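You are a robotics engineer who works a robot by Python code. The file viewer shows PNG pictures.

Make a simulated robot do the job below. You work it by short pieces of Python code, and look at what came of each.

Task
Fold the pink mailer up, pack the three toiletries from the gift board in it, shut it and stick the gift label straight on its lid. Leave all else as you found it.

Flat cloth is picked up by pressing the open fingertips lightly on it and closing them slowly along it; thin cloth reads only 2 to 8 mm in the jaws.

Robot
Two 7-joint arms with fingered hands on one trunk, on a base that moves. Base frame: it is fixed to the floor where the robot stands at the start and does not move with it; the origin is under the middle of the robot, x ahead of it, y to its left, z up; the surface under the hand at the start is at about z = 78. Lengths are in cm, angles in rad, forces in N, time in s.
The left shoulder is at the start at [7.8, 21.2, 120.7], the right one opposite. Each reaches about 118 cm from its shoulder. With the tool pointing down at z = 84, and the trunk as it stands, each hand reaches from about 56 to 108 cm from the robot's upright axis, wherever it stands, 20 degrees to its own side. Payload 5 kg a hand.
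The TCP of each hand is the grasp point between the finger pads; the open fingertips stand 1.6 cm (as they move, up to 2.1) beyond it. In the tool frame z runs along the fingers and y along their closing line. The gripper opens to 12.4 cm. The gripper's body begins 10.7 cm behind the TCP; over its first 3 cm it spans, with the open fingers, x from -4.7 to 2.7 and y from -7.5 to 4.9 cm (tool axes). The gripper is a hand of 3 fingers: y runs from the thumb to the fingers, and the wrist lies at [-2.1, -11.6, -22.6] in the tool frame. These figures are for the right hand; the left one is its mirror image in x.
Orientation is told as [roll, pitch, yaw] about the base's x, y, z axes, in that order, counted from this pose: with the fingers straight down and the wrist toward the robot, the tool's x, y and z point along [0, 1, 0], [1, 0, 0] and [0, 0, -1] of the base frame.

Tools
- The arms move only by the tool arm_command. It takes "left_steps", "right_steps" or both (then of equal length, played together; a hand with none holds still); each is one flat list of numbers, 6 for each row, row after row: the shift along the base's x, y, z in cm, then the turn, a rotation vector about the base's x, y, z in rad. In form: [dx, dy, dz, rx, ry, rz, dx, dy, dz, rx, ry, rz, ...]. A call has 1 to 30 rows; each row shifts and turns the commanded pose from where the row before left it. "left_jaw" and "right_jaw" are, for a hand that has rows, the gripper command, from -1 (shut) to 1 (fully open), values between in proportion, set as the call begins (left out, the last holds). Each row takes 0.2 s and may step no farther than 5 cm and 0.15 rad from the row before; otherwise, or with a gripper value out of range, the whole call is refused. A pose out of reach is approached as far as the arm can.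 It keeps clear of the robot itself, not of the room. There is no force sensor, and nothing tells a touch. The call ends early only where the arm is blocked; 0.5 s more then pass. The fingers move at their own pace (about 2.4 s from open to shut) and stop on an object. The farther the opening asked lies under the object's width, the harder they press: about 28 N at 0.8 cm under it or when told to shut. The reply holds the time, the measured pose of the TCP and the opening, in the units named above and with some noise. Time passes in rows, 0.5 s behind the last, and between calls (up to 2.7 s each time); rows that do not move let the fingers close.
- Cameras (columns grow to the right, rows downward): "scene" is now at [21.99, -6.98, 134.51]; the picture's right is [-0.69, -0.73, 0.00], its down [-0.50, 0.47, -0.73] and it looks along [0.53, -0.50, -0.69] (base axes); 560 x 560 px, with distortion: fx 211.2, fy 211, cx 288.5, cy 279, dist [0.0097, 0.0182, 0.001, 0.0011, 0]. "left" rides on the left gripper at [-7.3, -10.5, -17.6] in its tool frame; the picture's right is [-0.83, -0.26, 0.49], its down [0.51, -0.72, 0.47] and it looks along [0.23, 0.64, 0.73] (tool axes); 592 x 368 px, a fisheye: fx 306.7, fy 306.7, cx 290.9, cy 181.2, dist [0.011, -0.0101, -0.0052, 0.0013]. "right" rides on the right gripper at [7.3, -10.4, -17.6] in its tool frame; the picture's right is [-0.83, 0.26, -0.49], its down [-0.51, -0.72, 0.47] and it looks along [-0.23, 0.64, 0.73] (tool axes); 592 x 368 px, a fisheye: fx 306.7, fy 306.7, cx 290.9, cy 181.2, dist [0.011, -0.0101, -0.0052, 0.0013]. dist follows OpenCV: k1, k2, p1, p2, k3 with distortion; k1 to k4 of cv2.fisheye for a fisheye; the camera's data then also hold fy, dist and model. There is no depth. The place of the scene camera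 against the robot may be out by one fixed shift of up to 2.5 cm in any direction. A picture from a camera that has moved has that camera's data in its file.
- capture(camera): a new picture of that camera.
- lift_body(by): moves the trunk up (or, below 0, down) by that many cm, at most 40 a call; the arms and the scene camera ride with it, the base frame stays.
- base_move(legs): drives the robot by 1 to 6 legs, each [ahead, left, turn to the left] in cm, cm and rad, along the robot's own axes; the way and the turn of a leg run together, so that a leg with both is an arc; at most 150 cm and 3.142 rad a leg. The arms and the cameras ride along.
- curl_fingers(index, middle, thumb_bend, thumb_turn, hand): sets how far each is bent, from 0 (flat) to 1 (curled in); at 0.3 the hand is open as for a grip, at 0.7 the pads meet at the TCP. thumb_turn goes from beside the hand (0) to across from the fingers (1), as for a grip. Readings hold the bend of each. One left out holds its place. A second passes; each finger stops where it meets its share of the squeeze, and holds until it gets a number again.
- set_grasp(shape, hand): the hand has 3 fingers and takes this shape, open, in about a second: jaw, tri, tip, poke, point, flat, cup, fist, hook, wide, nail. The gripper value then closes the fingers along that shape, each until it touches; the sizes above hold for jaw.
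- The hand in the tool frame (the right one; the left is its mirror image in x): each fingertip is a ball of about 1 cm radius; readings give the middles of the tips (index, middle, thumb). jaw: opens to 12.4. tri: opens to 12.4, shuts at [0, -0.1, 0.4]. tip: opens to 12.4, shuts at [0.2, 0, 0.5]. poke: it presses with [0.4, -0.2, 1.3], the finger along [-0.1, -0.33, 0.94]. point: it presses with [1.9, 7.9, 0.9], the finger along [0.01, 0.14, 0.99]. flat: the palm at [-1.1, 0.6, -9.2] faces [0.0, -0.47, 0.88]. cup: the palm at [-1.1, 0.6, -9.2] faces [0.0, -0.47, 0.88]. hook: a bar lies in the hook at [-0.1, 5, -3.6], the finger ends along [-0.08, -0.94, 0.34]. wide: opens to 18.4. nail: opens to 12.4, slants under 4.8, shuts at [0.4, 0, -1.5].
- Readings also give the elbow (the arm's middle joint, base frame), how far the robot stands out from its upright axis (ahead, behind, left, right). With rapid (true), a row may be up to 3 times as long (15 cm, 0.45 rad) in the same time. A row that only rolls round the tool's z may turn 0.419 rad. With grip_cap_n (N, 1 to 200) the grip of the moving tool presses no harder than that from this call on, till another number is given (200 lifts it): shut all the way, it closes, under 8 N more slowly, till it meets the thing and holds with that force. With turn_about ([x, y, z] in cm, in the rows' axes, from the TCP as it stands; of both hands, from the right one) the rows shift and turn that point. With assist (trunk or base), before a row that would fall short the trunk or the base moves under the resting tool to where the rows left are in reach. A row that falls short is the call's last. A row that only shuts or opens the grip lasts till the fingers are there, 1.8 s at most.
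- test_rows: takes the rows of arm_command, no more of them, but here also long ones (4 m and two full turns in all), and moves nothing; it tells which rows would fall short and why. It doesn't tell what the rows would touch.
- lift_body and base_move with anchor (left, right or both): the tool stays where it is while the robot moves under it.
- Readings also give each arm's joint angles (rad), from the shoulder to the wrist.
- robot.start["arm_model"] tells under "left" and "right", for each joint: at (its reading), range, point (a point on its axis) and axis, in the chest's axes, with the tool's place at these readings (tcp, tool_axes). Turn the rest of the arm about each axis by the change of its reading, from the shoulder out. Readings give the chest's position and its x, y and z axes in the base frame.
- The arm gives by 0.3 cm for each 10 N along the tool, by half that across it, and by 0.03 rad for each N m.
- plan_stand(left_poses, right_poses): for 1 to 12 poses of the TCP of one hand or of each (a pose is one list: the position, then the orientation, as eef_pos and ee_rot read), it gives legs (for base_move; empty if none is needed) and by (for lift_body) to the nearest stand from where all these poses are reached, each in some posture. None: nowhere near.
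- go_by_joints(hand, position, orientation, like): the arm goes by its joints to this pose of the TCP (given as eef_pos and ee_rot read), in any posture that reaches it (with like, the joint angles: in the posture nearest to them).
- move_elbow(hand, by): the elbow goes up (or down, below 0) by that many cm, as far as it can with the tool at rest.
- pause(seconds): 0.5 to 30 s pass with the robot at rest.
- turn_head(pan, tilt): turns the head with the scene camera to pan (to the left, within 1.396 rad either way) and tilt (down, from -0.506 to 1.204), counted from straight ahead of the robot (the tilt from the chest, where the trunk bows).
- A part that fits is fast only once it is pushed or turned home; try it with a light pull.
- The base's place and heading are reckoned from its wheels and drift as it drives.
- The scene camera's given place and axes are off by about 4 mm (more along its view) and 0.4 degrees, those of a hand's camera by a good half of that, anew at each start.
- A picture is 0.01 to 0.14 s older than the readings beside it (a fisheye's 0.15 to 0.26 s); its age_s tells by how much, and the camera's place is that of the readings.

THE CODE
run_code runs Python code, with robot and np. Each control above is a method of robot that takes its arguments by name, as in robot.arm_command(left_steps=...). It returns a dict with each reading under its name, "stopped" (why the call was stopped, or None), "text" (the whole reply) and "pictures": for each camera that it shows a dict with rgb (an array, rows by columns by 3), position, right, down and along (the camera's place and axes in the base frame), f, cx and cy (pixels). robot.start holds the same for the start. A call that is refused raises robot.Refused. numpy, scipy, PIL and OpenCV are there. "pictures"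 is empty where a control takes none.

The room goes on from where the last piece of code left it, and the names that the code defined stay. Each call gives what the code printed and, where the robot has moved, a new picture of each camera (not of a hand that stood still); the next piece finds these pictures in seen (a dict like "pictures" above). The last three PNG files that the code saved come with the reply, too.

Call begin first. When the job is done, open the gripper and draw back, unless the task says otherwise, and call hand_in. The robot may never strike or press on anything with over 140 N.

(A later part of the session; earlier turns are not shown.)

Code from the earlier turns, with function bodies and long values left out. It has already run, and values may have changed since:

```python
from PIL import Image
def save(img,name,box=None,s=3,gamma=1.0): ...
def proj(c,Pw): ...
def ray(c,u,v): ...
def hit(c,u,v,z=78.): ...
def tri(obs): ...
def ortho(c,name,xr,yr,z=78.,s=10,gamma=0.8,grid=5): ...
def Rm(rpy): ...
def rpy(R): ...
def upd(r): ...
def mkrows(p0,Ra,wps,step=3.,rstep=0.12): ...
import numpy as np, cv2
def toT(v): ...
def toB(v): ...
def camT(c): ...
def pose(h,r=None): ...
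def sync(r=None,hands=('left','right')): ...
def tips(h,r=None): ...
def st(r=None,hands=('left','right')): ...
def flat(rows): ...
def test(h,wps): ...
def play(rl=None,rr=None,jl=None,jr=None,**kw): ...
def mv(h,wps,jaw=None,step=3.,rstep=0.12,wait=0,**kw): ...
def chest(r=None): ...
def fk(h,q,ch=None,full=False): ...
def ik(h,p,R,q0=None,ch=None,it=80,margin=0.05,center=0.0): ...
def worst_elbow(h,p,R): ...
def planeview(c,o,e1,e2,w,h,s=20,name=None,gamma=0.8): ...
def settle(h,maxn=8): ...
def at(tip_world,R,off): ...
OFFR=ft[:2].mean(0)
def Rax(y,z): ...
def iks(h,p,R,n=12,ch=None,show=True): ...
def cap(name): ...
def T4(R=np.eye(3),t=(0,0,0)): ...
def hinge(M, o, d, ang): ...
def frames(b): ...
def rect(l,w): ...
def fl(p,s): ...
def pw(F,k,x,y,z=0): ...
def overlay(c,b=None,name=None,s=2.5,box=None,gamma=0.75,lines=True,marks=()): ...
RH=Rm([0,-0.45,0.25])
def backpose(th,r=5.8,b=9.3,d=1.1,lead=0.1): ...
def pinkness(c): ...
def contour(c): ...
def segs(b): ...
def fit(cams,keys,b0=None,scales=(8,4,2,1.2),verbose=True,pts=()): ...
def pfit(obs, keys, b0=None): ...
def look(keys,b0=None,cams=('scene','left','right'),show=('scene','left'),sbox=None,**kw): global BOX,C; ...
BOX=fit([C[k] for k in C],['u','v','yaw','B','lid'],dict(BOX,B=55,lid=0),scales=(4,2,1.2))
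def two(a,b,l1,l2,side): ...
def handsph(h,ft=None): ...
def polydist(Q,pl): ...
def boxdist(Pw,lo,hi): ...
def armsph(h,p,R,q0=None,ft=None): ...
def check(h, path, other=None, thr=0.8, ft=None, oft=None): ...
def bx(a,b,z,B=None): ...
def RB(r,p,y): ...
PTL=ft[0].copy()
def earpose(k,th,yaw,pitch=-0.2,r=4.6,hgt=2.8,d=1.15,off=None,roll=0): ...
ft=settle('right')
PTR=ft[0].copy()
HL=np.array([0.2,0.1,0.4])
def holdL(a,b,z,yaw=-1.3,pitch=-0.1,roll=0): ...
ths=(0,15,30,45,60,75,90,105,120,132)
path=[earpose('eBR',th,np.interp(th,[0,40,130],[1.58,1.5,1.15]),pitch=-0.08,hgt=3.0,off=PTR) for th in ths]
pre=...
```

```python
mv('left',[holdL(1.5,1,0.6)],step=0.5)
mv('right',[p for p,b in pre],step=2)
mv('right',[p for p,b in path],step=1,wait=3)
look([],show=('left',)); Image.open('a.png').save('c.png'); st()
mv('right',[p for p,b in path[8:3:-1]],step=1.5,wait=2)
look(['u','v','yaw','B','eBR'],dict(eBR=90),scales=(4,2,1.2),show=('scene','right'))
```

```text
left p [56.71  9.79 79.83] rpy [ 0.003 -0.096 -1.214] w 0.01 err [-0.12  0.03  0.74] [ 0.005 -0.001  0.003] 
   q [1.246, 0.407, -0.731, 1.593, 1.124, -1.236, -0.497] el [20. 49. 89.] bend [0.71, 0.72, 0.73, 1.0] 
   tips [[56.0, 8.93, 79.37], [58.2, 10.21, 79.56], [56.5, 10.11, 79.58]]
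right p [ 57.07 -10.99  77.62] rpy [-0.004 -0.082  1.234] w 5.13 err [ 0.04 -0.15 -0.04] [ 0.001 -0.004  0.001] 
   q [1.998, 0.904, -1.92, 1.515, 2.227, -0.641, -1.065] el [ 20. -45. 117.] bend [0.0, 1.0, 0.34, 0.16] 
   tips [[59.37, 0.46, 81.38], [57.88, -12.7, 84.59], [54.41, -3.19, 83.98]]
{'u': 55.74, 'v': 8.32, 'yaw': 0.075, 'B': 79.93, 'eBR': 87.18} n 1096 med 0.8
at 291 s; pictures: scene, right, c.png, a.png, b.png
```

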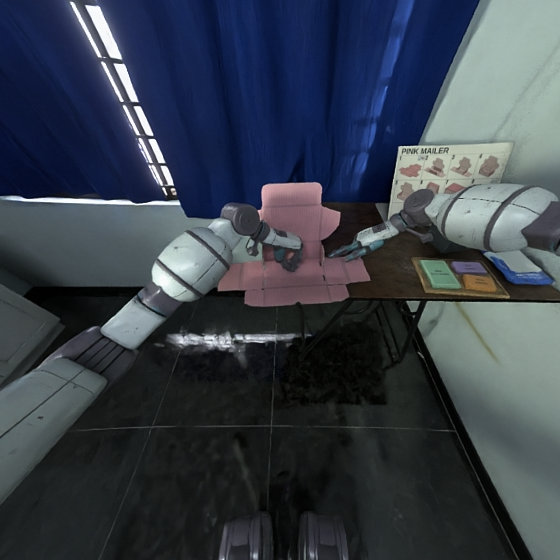

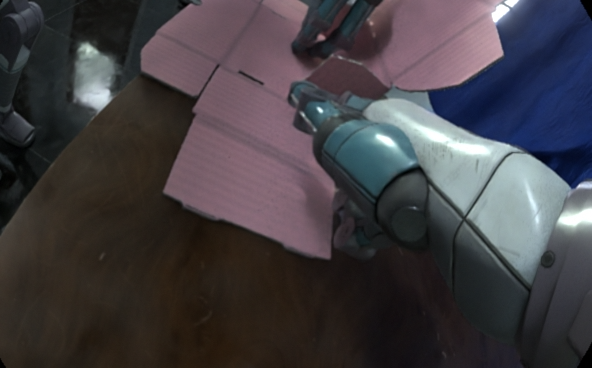

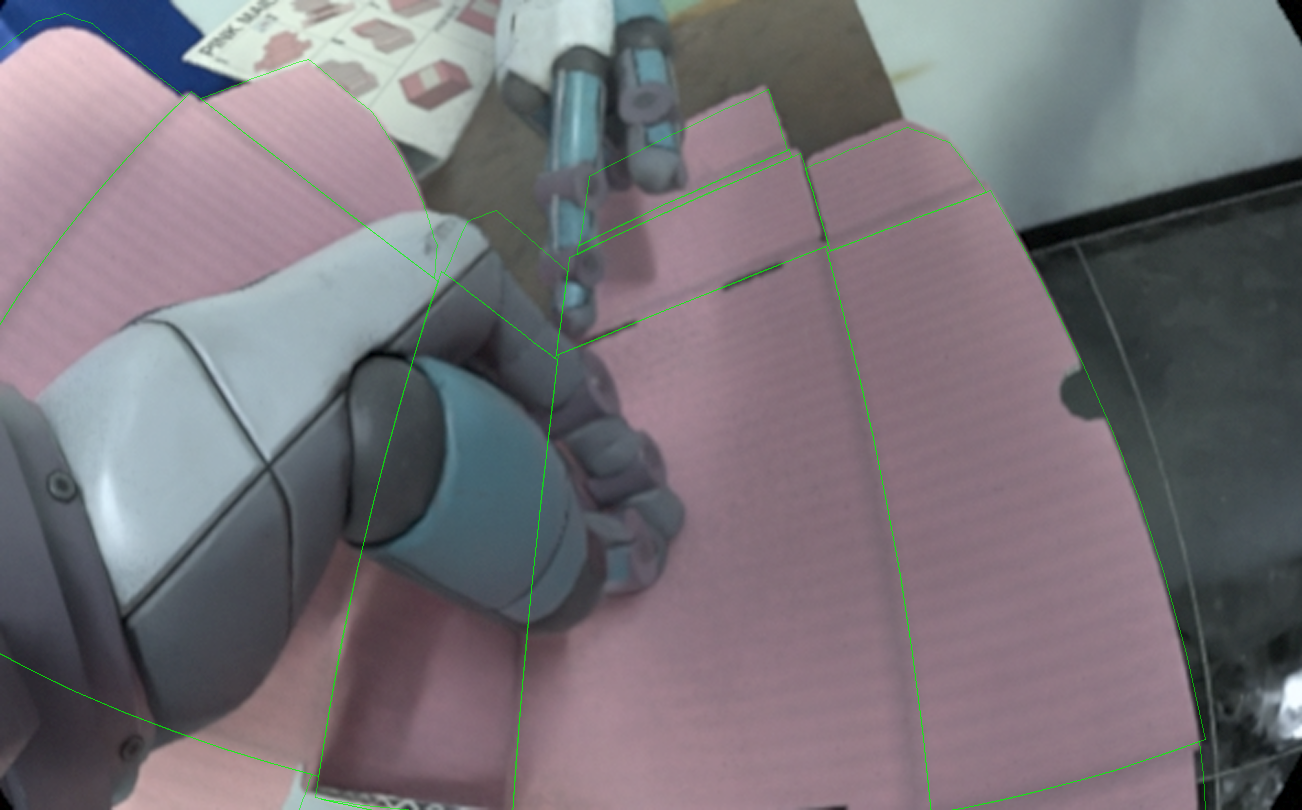

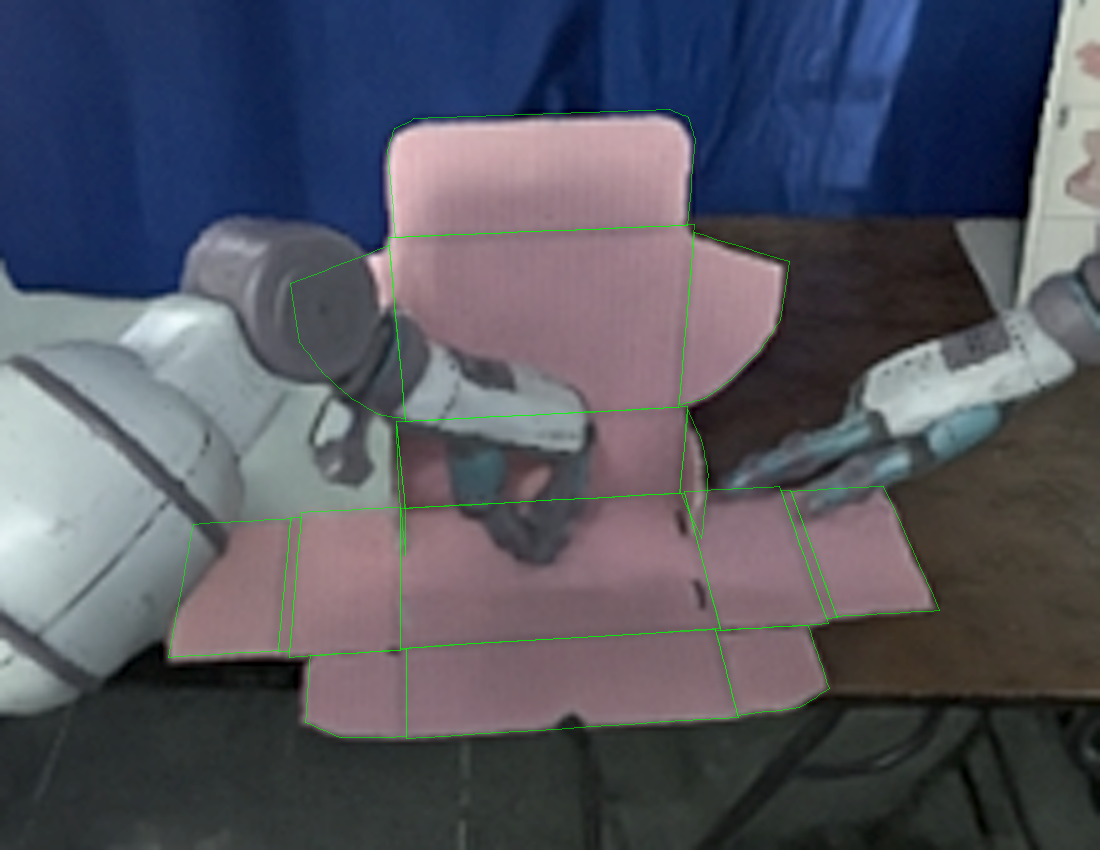

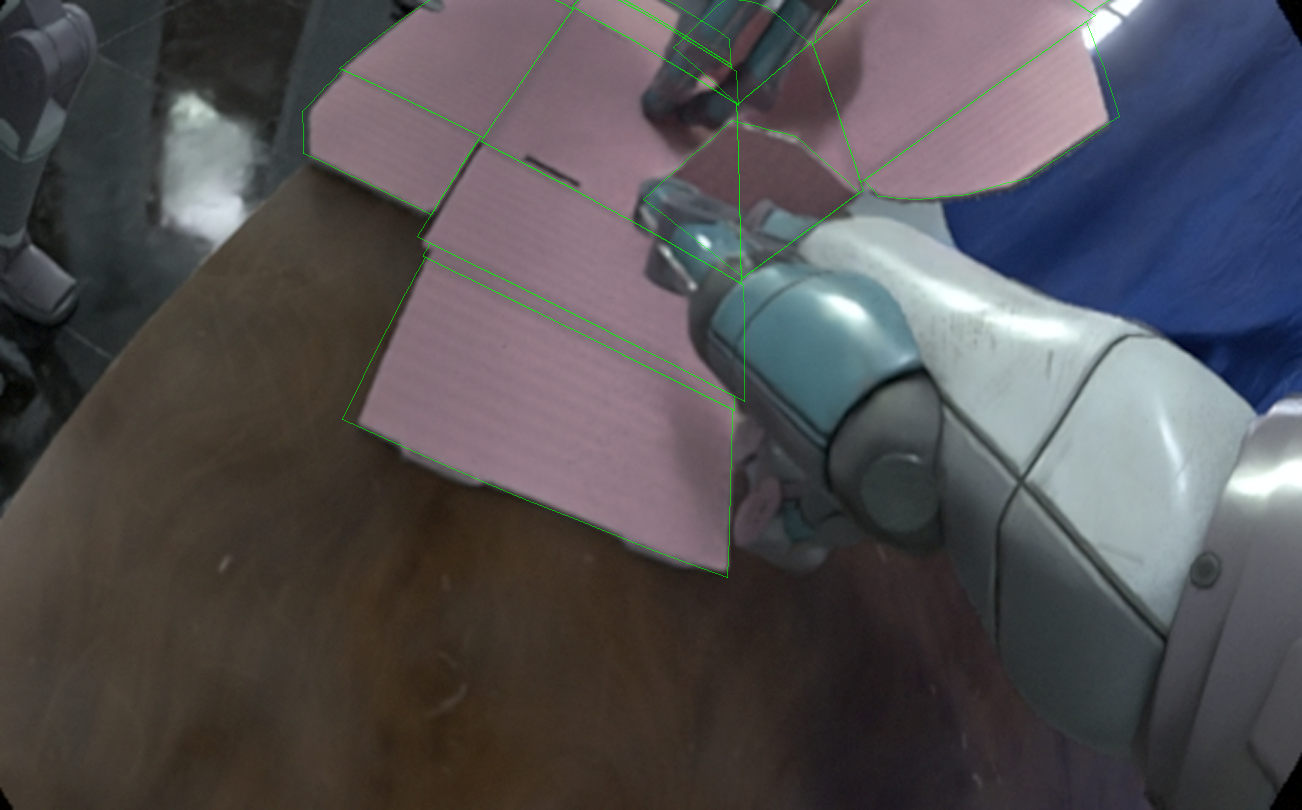

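```python
for i in range(2):
    look(['B','eBR'],scales=(2,1.2),show=())
    for k in C: fit([C[k]],['B'],scales=(2,1.2))
    if i==0: upd(robot.pause(seconds=30))
check('left',[(pose('left'),BOX)],thr=3)
```

```text
{'B': 79.92, 'eBR': 86.9} n 1087 med 0.78
{'B': 80.4} n 417 med 1.04
{'B': 82.17} n 237 med 0.37
{'B': 79.86} n 434 med 0.63
{'B': 79.91, 'eBR': 87.13} n 1117 med 0.84
{'B': 80.36} n 439 med 1.24
{'B': 82.18} n 245 med 0.39
{'B': 79.84} n 436 med 0.54
  clear: idxtip/base 0.2@0, midtip/base 0.4@0, thbtip/base 0.4@0, idxtip/table 0.4@0, midtip/table 0.6@0, thbtip/table 0.6@0, idx/base 1.4@0, mid/base 1.6@0, thb/base 1.6@0, idx/table 1.6@0, mid/table 1.8@0, thb/table 1.8@0 | q [ 1.25  0.41 -0.73  1.6   1.12 -1.24 -0.49]
at 321 s; pictures: scene
```

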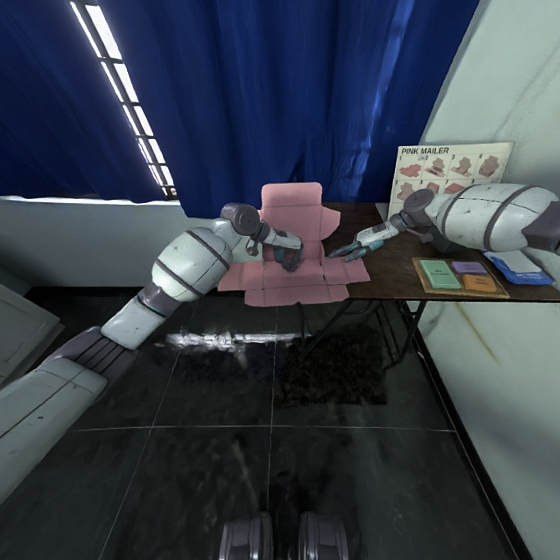

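```python
BOX.update(B=81,eBR=87,eBL=88)
def frontpose(th,r=5.6,b=3.0,d=1.15,pitch=-0.28,yaw=0.45):
    bb=dict(BOX,F=th);F=frames(bb); return at(pw(F,'F',r,-b,-d),RB(0,pitch,yaw),PTR),bb
pre=[(at(bx(0,-22,7),RB(0,-0.1,1.3),PTR),BOX),(at(bx(-12,-18,10),RB(0,-0.2,0.8),PTR),BOX),(at(bx(-19,0,4),RB(0,-0.28,0.45),PTR),BOX),frontpose(0,r=10.5,d=3.2),frontpose(0,d=3.0)]
ths=(0,12,24,36,48,60,75,90,105,118,127,135)
path=[frontpose(t) for t in ths]
check('right',pre); check('right',path)
check('left',[(pose('left'),dict(BOX,F=134))],thr=1.0)
test('right',[p for p,b in pre+path[::2]])
```

```text
ik? 2 13.5
  clear: idx/F -0.8@4 | q [ 1.04  0.97 -1.28  2.23 -0.01 -0.82  1.06]
  ik? 0 42.1
  ik? 1 43.1
  ik? 2 43.7
  ik? 3 44.1
  ik? 4 44.2
  ik? 5 44.0
  ik? 6 43.2
  ik? 7 42.1
  ik? 8 40.7
  ik? 9 39.4
  ik? 10 38.4
  ik? 11 37.5
  clear: arm/table -4.8@3, arm/iR -1.7@4, idx/F -1.1@0, idxtip/F 0.0@10, idxtip/other 0.1@11, idxtip/table 0.5@0, idx/other 0.6@11 | q [ 1.16  0.36 -0.5   1.18  1.27 -1.19 -0.54]
  clear: thb/F 0.1@0, idxtip/base 0.2@0, midtip/base 0.4@0, thbtip/base 0.4@0, idxtip/table 0.4@0, midtip/table 0.6@0, thbtip/table 0.6@0, idx/F 0.9@0 | q [ 1.25  0.41 -0.73  1.6   1.12 -1.24 -0.49]
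every row is in reach
right fingertips at the last pose, as now bent (base frame): [[52.4, -2.3, 83.3], [40.3, -8.8, 83.6], [46.1, -0.4, 84.6]]
at 321 s; pictures: scene
```

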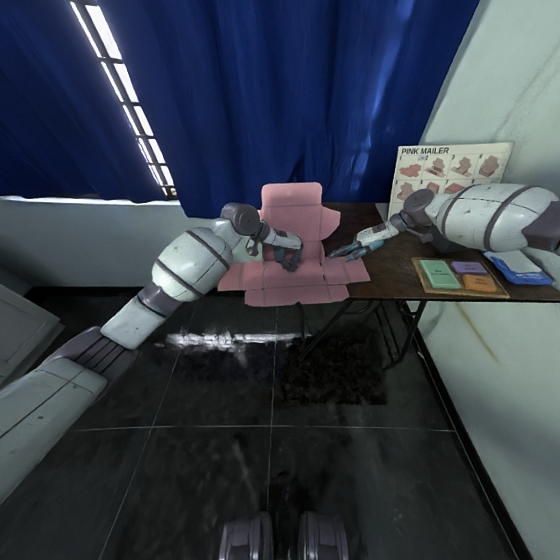

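```python
check('left',[(holdL(1.6,1,1.5,yaw=-1.55),dict(BOX,F=135))],thr=1.2)
mv('left',[holdL(1.5,1,2.5),holdL(1.6,1,2.5,yaw=-1.55)],step=1)
mv('left',[holdL(1.6,1,0.35,yaw=-1.55)],step=0.6)
mv('right',[p for p,b in pre[:4]],step=3)
mv('right',[pre[4][0]],step=1.5,wait=1)
st()
look(['u','v','yaw'],scales=(3,1.2),show=('scene','right','left'))
```

```text
clear: idxtip/base 0.3@0, midtip/base 0.5@0, thbtip/base 0.5@0, idxtip/table 0.5@0, midtip/table 0.7@0, thbtip/table 0.7@0, idx/F 0.8@0, thb/F 0.9@0 | q [ 1.32  0.38 -0.76  1.47  1.32 -1.32 -0.79]
left p [56.89  9.62 79.75] rpy [ 0.003 -0.104 -1.474] w 0.01 err [-0.15  0.06  0.91] [-0.004 -0.003  0.001] 
   q [1.309, 0.38, -0.747, 1.477, 1.312, -1.321, -0.794] el [22. 48. 91.] bend [0.71, 0.72, 0.73, 1.0] 
   tips [[55.98, 8.97, 79.29], [58.44, 9.64, 79.48], [56.95, 9.87, 79.62]]
right p [34.8   3.77 68.93] rpy [-0.001 -0.279  0.525] w 5.18 err [-0.04  0.14  0.01] [-0.001  0.    -0.   ] 
   q [1.377, 0.986, -1.665, 2.231, -0.112, -0.834, 1.326] el [ 10. -47. 101.] bend [0.0, 1.0, 0.34, 0.16] 
   tips [[43.15, 10.48, 75.08], [33.16, 1.26, 75.5], [36.68, 10.71, 76.45]]
{'u': 55.8, 'v': 8.16, 'yaw': 0.08} n 892 med 0.82
at 330 s; pictures: scene, right, left, a.png, b.png, c.png
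```

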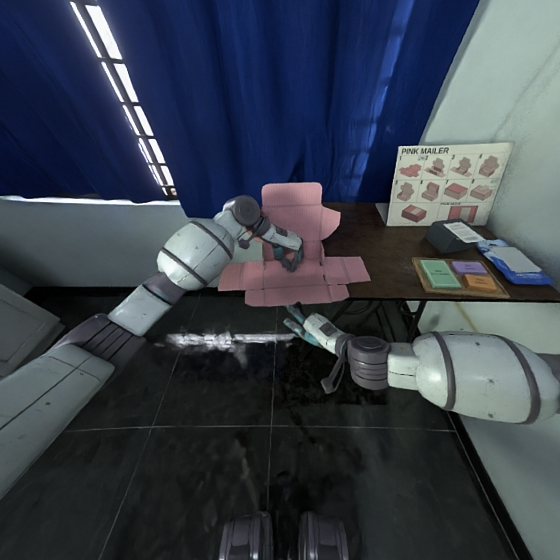

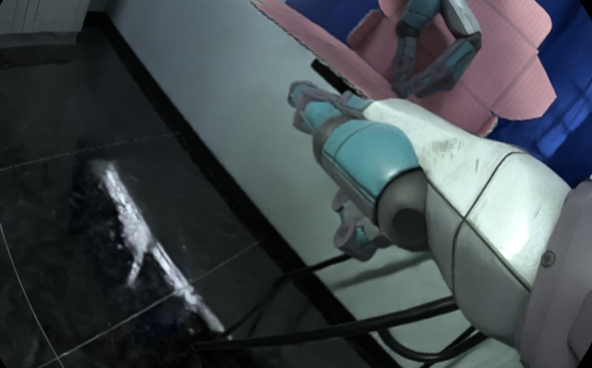

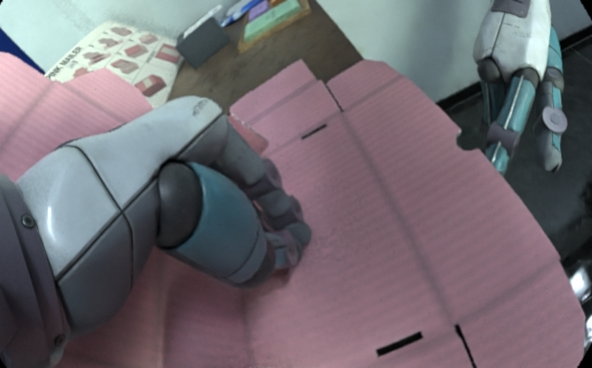

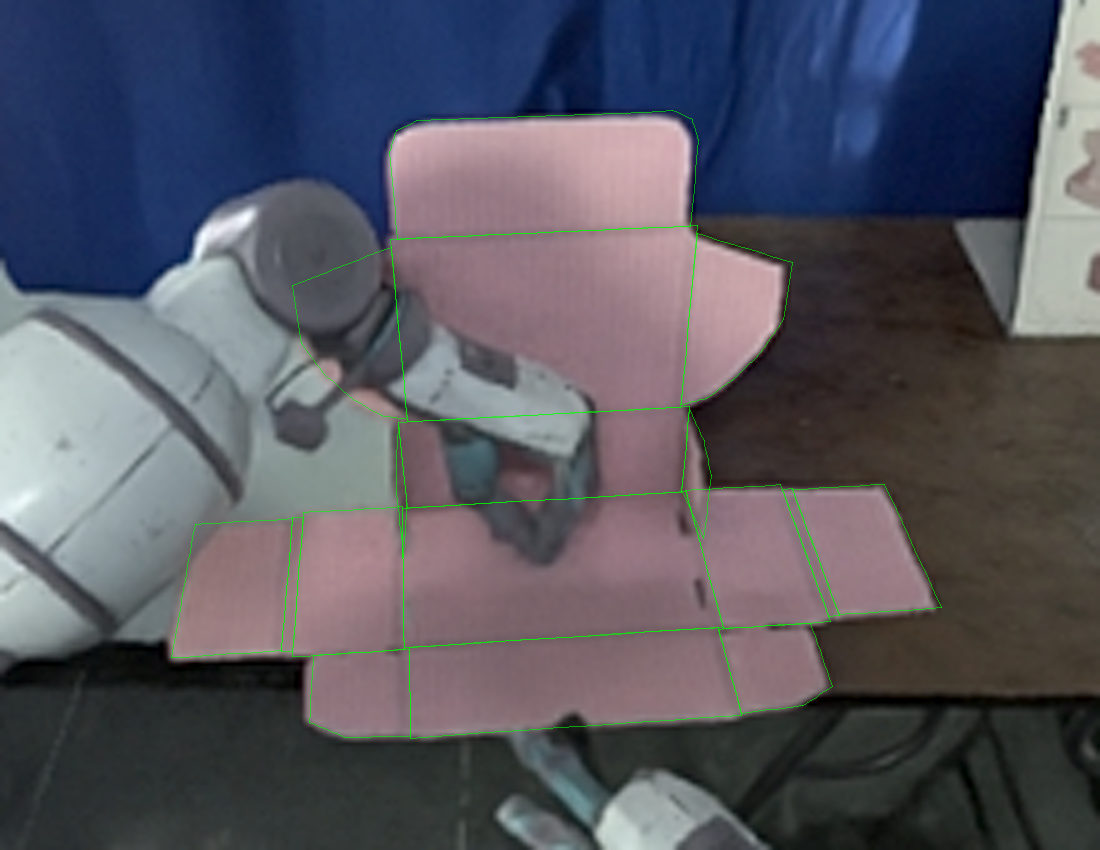

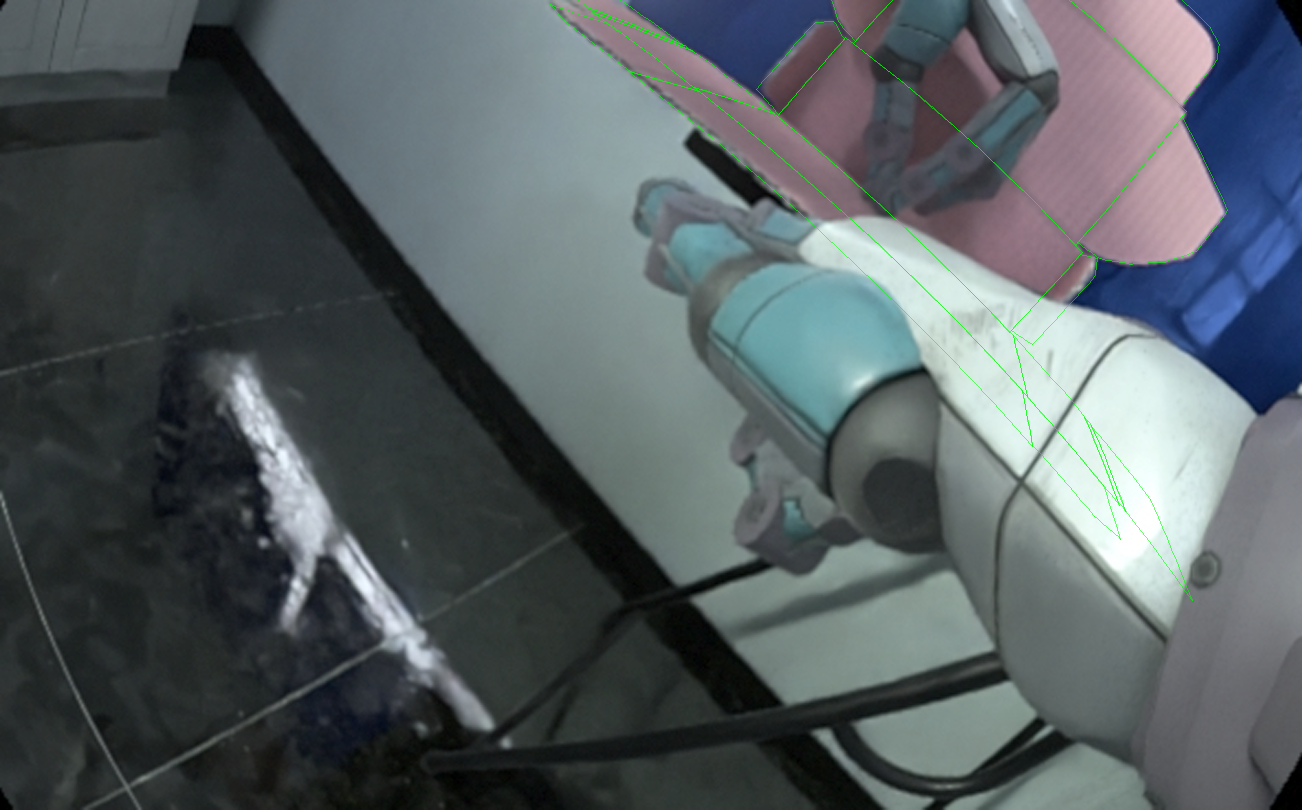

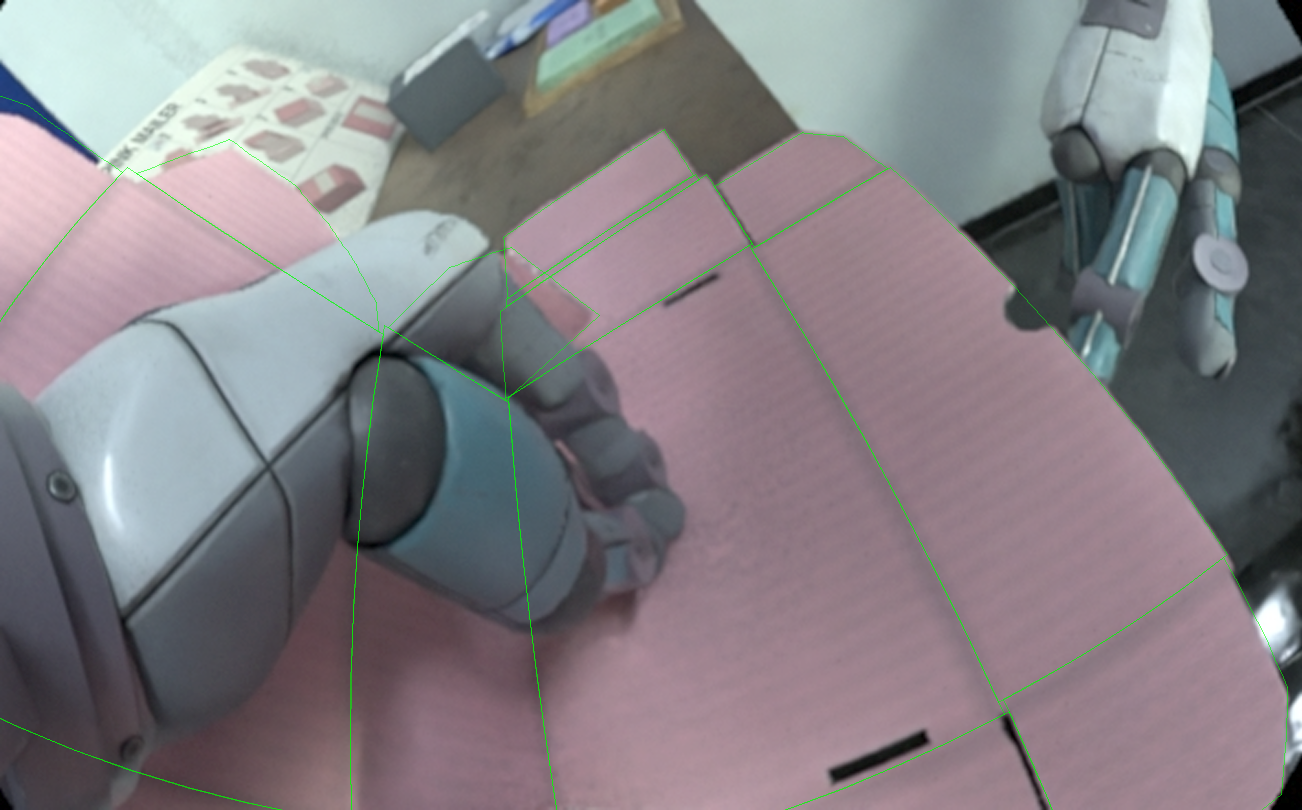

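```python
path=[frontpose(t,b=4.0,d=np.interp(t,[0,30],[2.0,1.15])) for t in ths]
mv('right',[frontpose(0,b=4,d=3)[0]]+[p for p,b in path[:6]],step=1,wait=2)
st()
look(['u','v','yaw','F'],dict(F=58),scales=(4,2,1.2),show=('scene','left'))
```

```text
left p [56.91  9.61 79.75] rpy [ 0.003 -0.106 -1.474] w 0.01 err [-0.14  0.05  0.91] [-0.006 -0.004  0.001] 
   q [1.309, 0.38, -0.749, 1.475, 1.312, -1.321, -0.794] el [22. 48. 91.] bend [0.71, 0.72, 0.73, 1.0] 
   tips [[56.0, 8.95, 79.29], [58.45, 9.63, 79.48], [56.96, 9.85, 79.62]]
right p [36.47  4.59 75.91] rpy [-0.003 -0.269  0.531] w 5.05 err [-0.18  0.08 -0.28] [-0.008  0.008  0.   ] 
   q [1.51, 0.995, -1.651, 2.313, 0.08, -0.901, 1.248] el [ 12. -47. 105.] bend [0.03, 1.0, 0.34, 0.16] 
   tips [[44.53, 11.25, 81.32], [34.89, 2.11, 82.51], [38.37, 11.59, 83.37]]
{'u': 56.13, 'v': 8.13, 'yaw': 0.076, 'F': 46.38} n 919 med 1.06
at 332 s; pictures: scene, right, a.png, b.png
```

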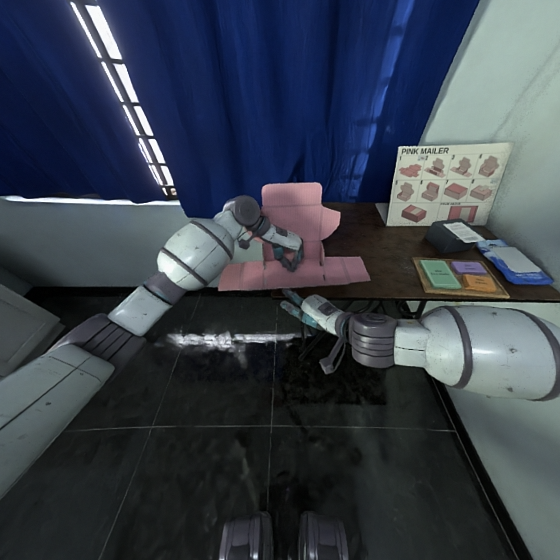

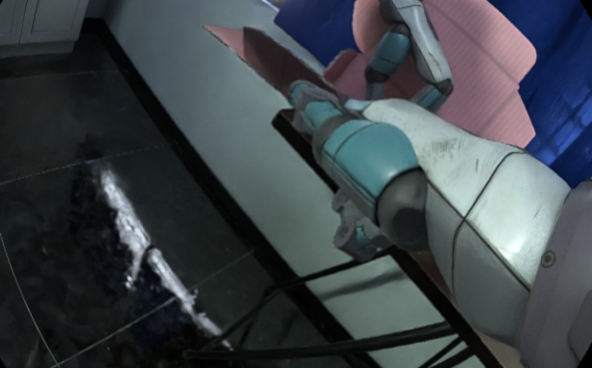

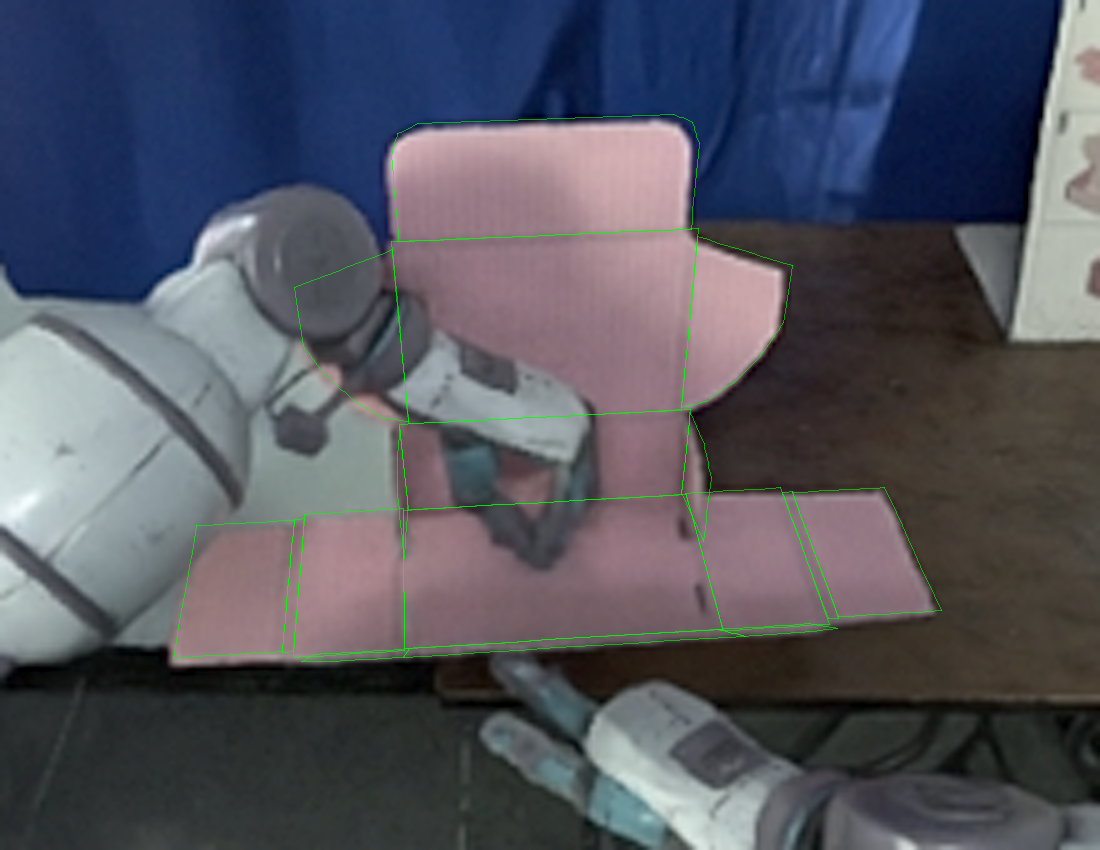

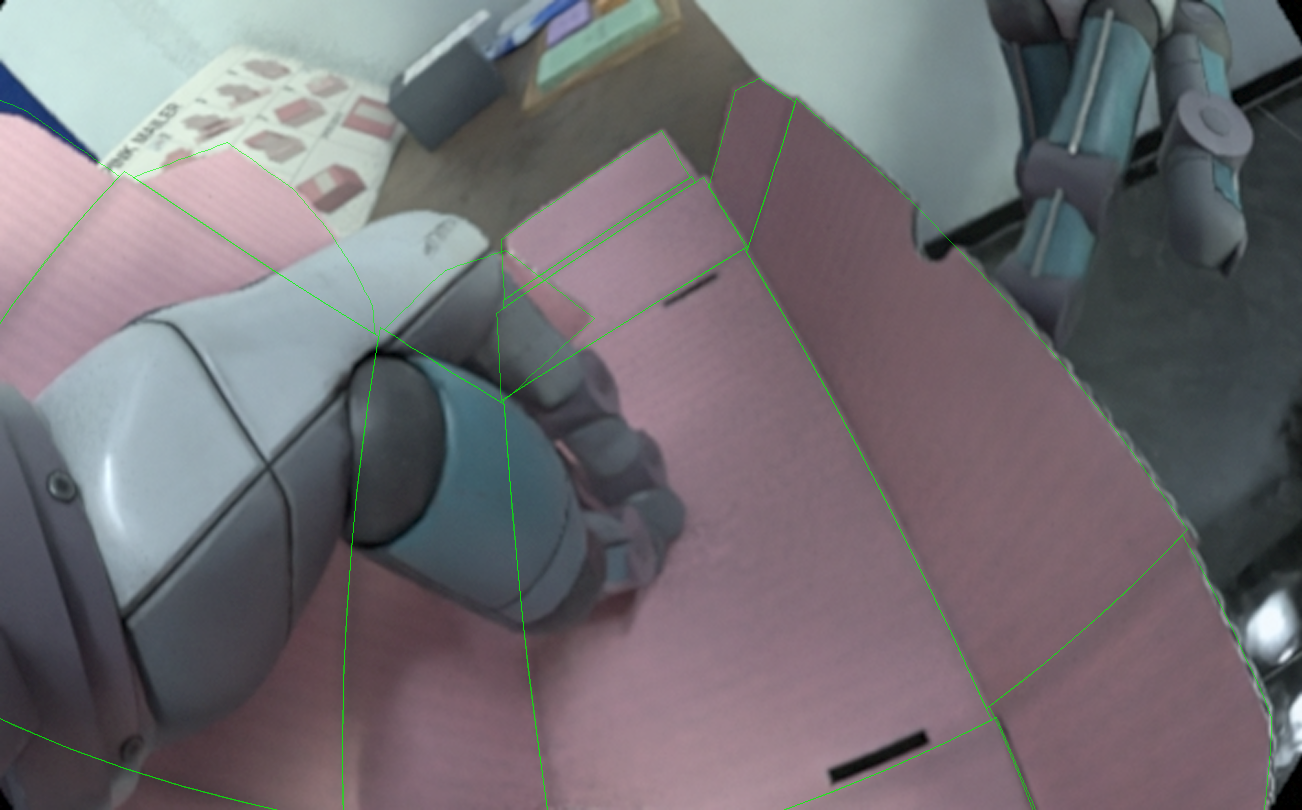

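```python
BOX.update(u=55.8,yaw=0.08)
mv('right',[frontpose(t,b=4)[0] for t in (70,80,90,100,110,120,130)],step=1,wait=2)
st(hands=['right'])
look(['F'],dict(F=124),scales=(6,3,2,1.2),show=('scene','left'))
```

```text
right p [42.98  5.1  77.09] rpy [-0.003 -0.288  0.535] w 5.0 err [-0.16  0.1   0.15] [ 0.002 -0.008  0.004] 
   q [1.593, 0.946, -1.642, 2.19, 0.18, -0.819, 1.21] el [ 15. -46. 106.] bend [0.01, 1.0, 0.34, 0.16] 
   tips [[51.06, 11.94, 83.08], [41.31, 2.55, 83.63], [44.73, 12.04, 84.65]]
{'F': 129.81} n 1062 med 1.07
at 334 s; pictures: scene, right, a.png, b.png
```

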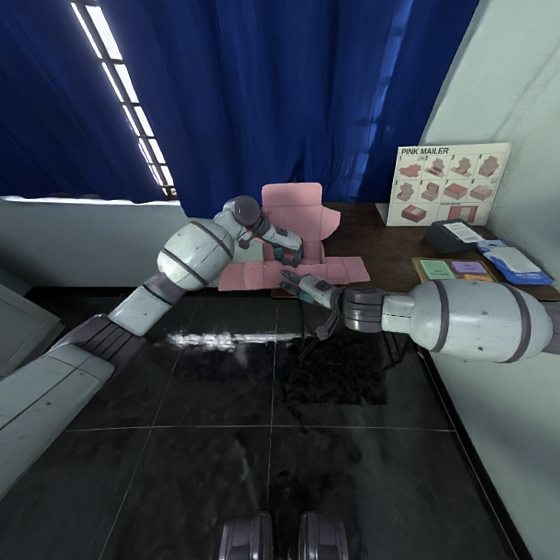

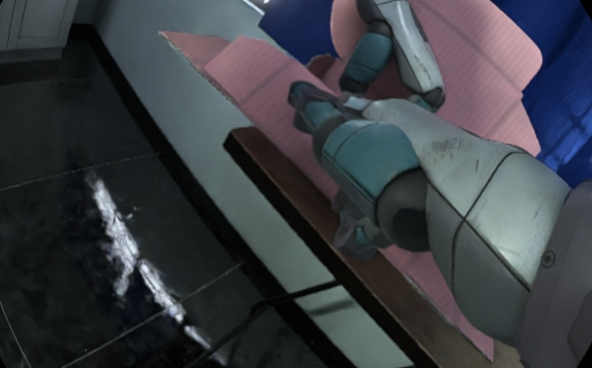

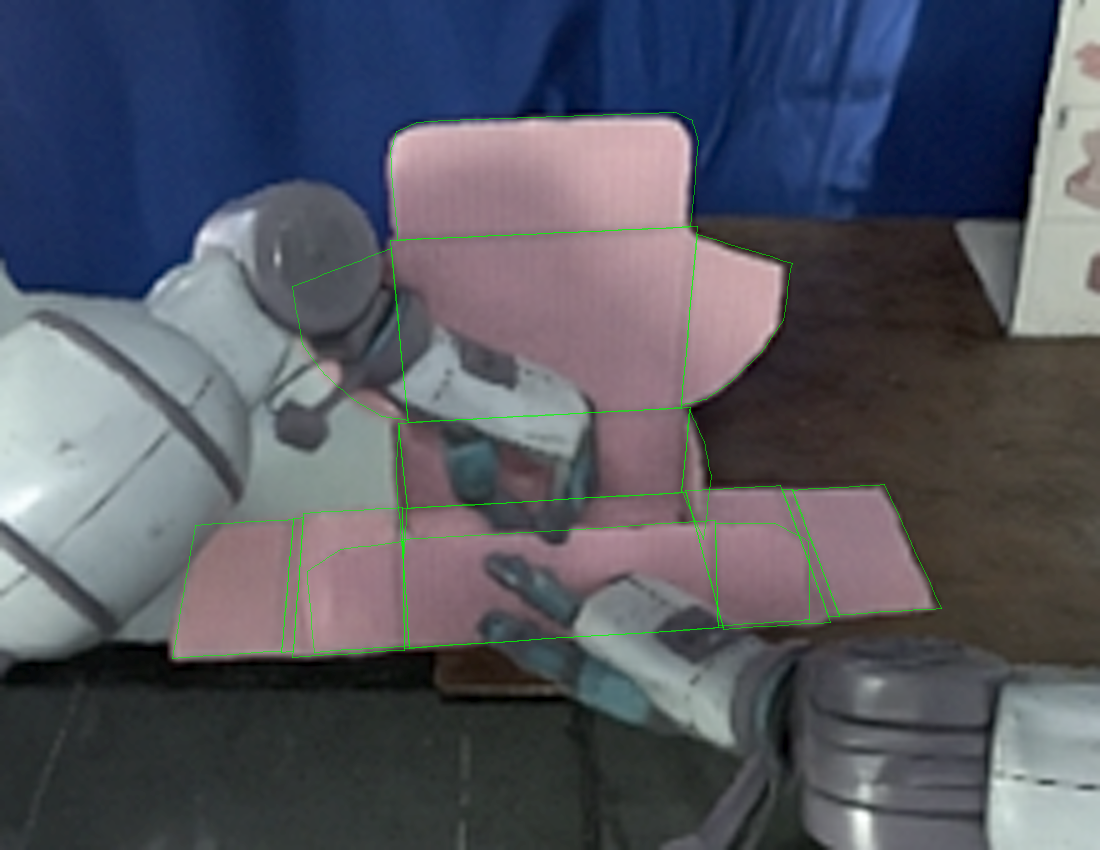

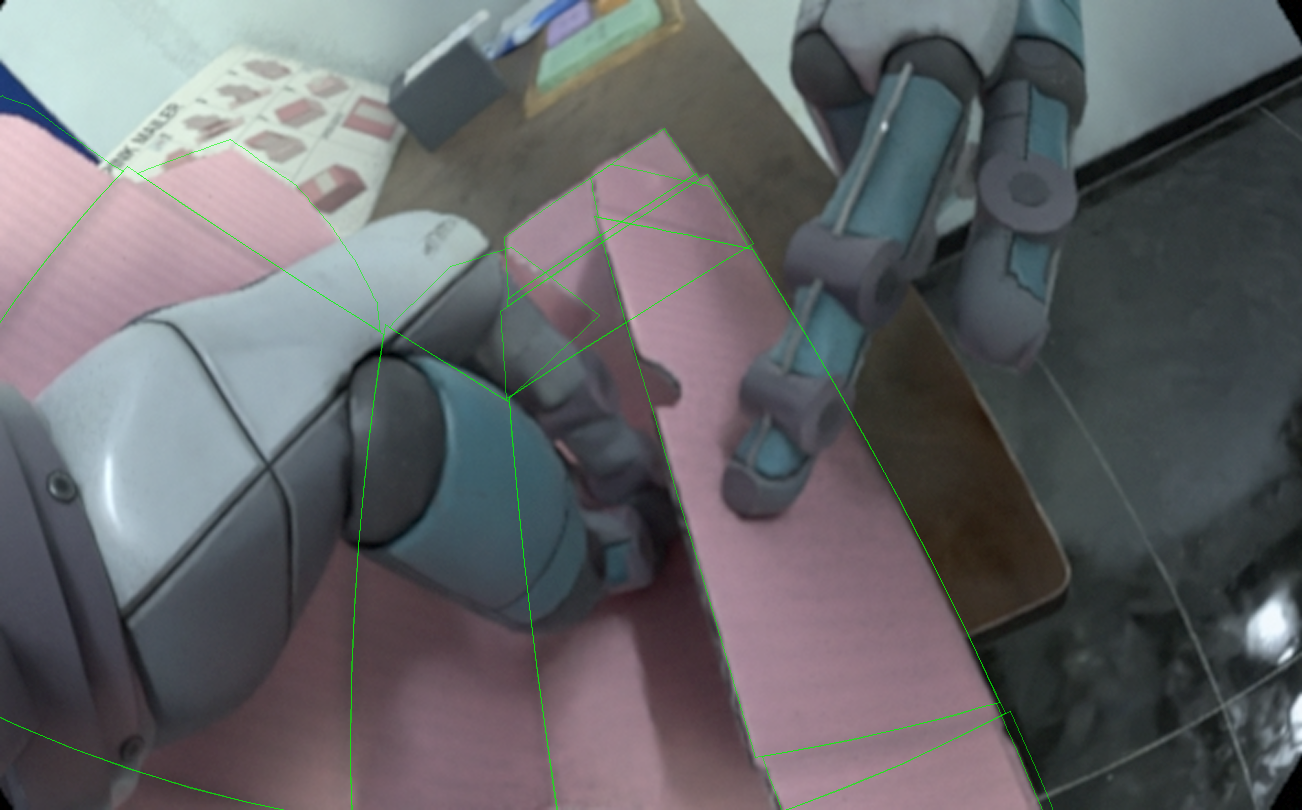

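```python
mv('right',[frontpose(134,b=4)[0]],step=1,wait=3)
look(['F'],dict(F=133),scales=(3,2,1.2),show=())
mv('right',[frontpose(t,b=4)[0] for t in (120,105,90,75,62)],step=1.2,wait=2)
look(['F'],dict(F=92),scales=(6,3,2,1.2),show=('scene','left'))
```

```text
{'F': 132.82} n 1030 med 1.23
{'F': 91.44} n 880 med 0.73
at 338 s; pictures: scene, right, a.png, b.png
```

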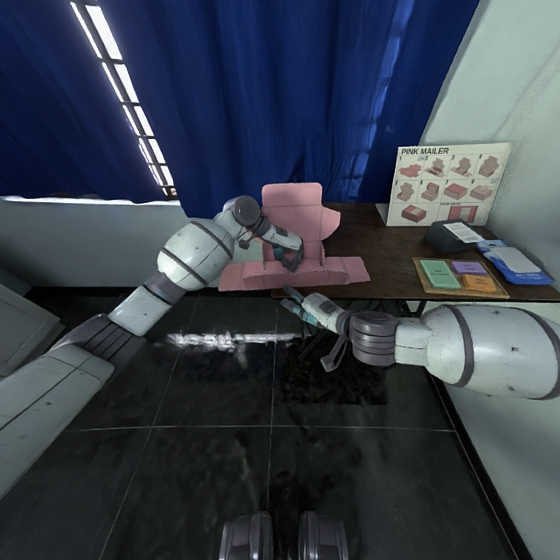

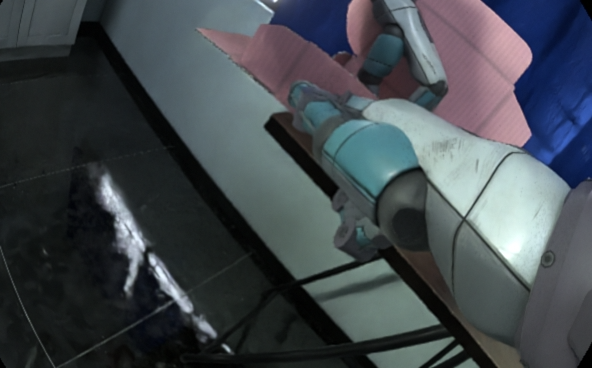

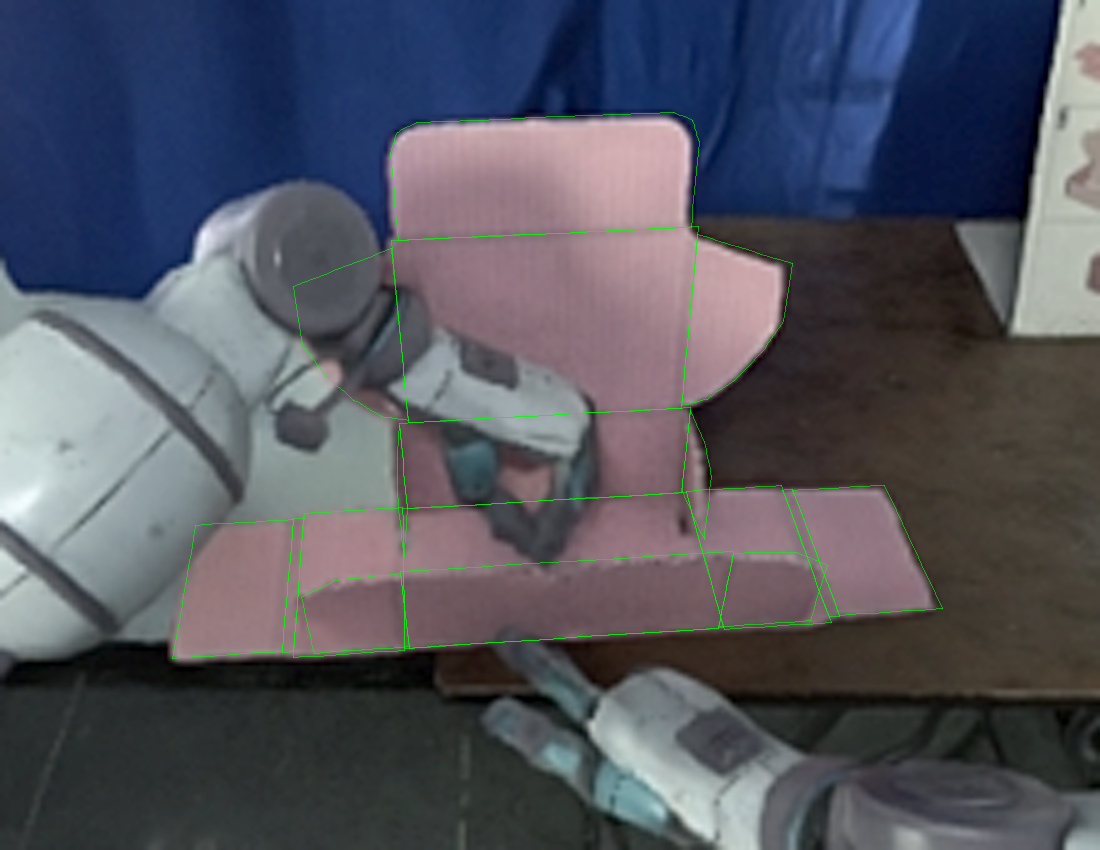

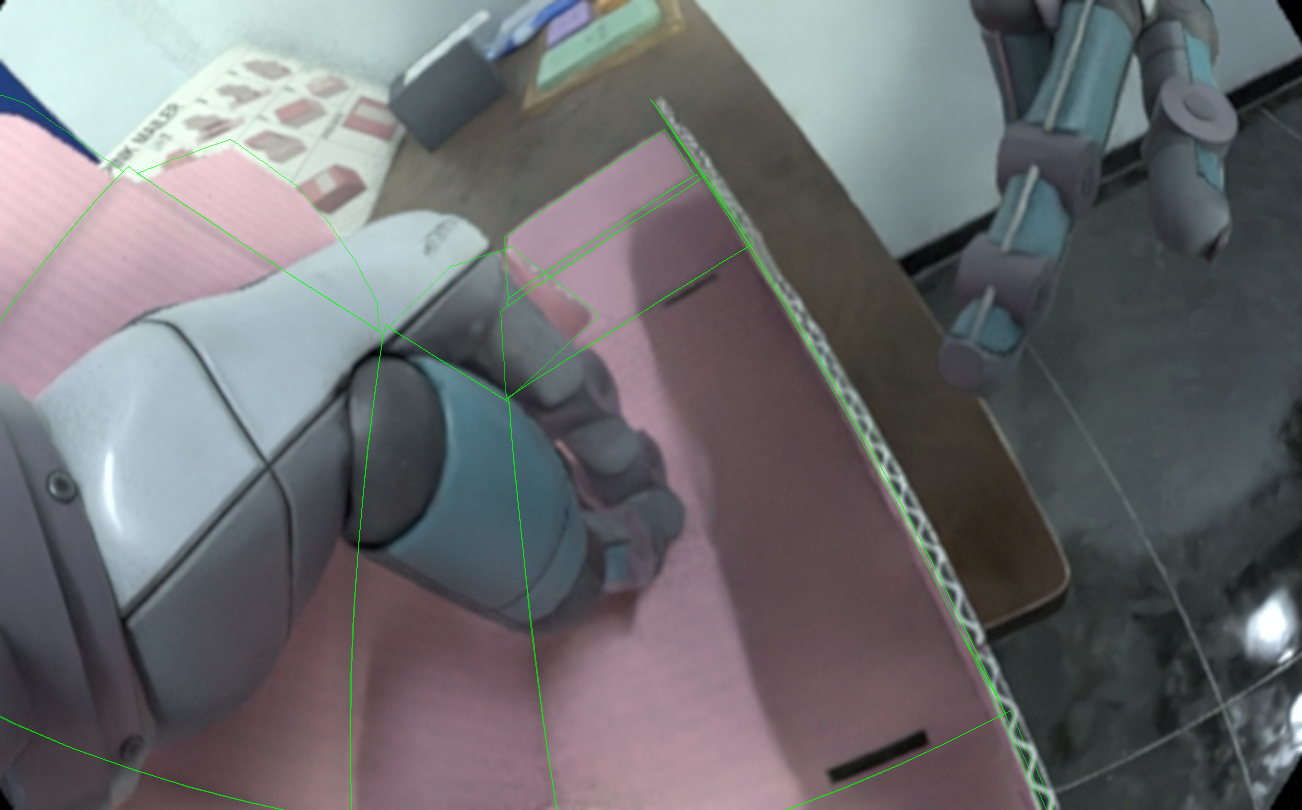

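```python
BOX['F']=90
ths=(0,15,30,45,60,75,90,105,120,133)
path=[earpose('eFR',th,np.interp(th,[0,60,133],[0.7,1.1,1.5]),pitch=-0.1,hgt=3.0,off=PTR) for th in ths]
pre=[(at(bx(-12,-4,4.5),RB(0,-0.2,0.55),PTR),BOX),earpose('eFR',0,0.7,pitch=-0.1,hgt=3.2,d=3.0,off=PTR)]
check('right',pre+path)
mv('left',[holdL(1.6,1,0.65,yaw=-1.55)],step=0.6)
mv('right',[p for p,b in pre],step=2.5)
mv('right',[p for p,b in path],step=1,wait=3)
look([],show=('left',)); Image.open('a.png').save('c.png'); st()
mv('right',[p for p,b in path[8:3:-1]],step=1.5,wait=2)
look(['F','eFR'],dict(eFR=90),scales=(4,2,1.2),show=('left','right'))
```

```text
clear: idxtip/eFR 0.0@2, idx/eFR 0.3@2 | q [ 1.91  0.86 -1.79  1.39  2.32 -0.95 -1.44]
left p [56.88  9.47 79.83] rpy [ 0.002 -0.104 -1.474] w 0.01 err [-0.22  0.1   0.69] [-0.004 -0.002 -0.004] 
   q [1.312, 0.379, -0.749, 1.477, 1.311, -1.323, -0.789] el [22. 48. 91.] bend [0.71, 0.72, 0.74, 1.0] 
   tips [[55.97, 8.82, 79.37], [58.43, 9.49, 79.56], [56.94, 9.72, 79.7]]
right p [ 55.61 -11.68  76.98] rpy [-0.002 -0.098  1.578] w 5.17 err [-0.01  0.01  0.06] [-0.002 -0.002 -0.002] 
   q [1.89, 0.871, -1.754, 1.396, 2.292, -0.953, -1.417] el [ 21. -44. 113.] bend [0.0, 1.0, 0.34, 0.16] 
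   tips [[53.98, -0.18, 81.17], [56.97, -13.13, 83.92], [50.5, -5.34, 83.45]]
{'F': 87.79, 'eFR': 90.23} n 937 med 0.96
at 348 s; pictures: scene, right, c.png, a.png, b.png
```

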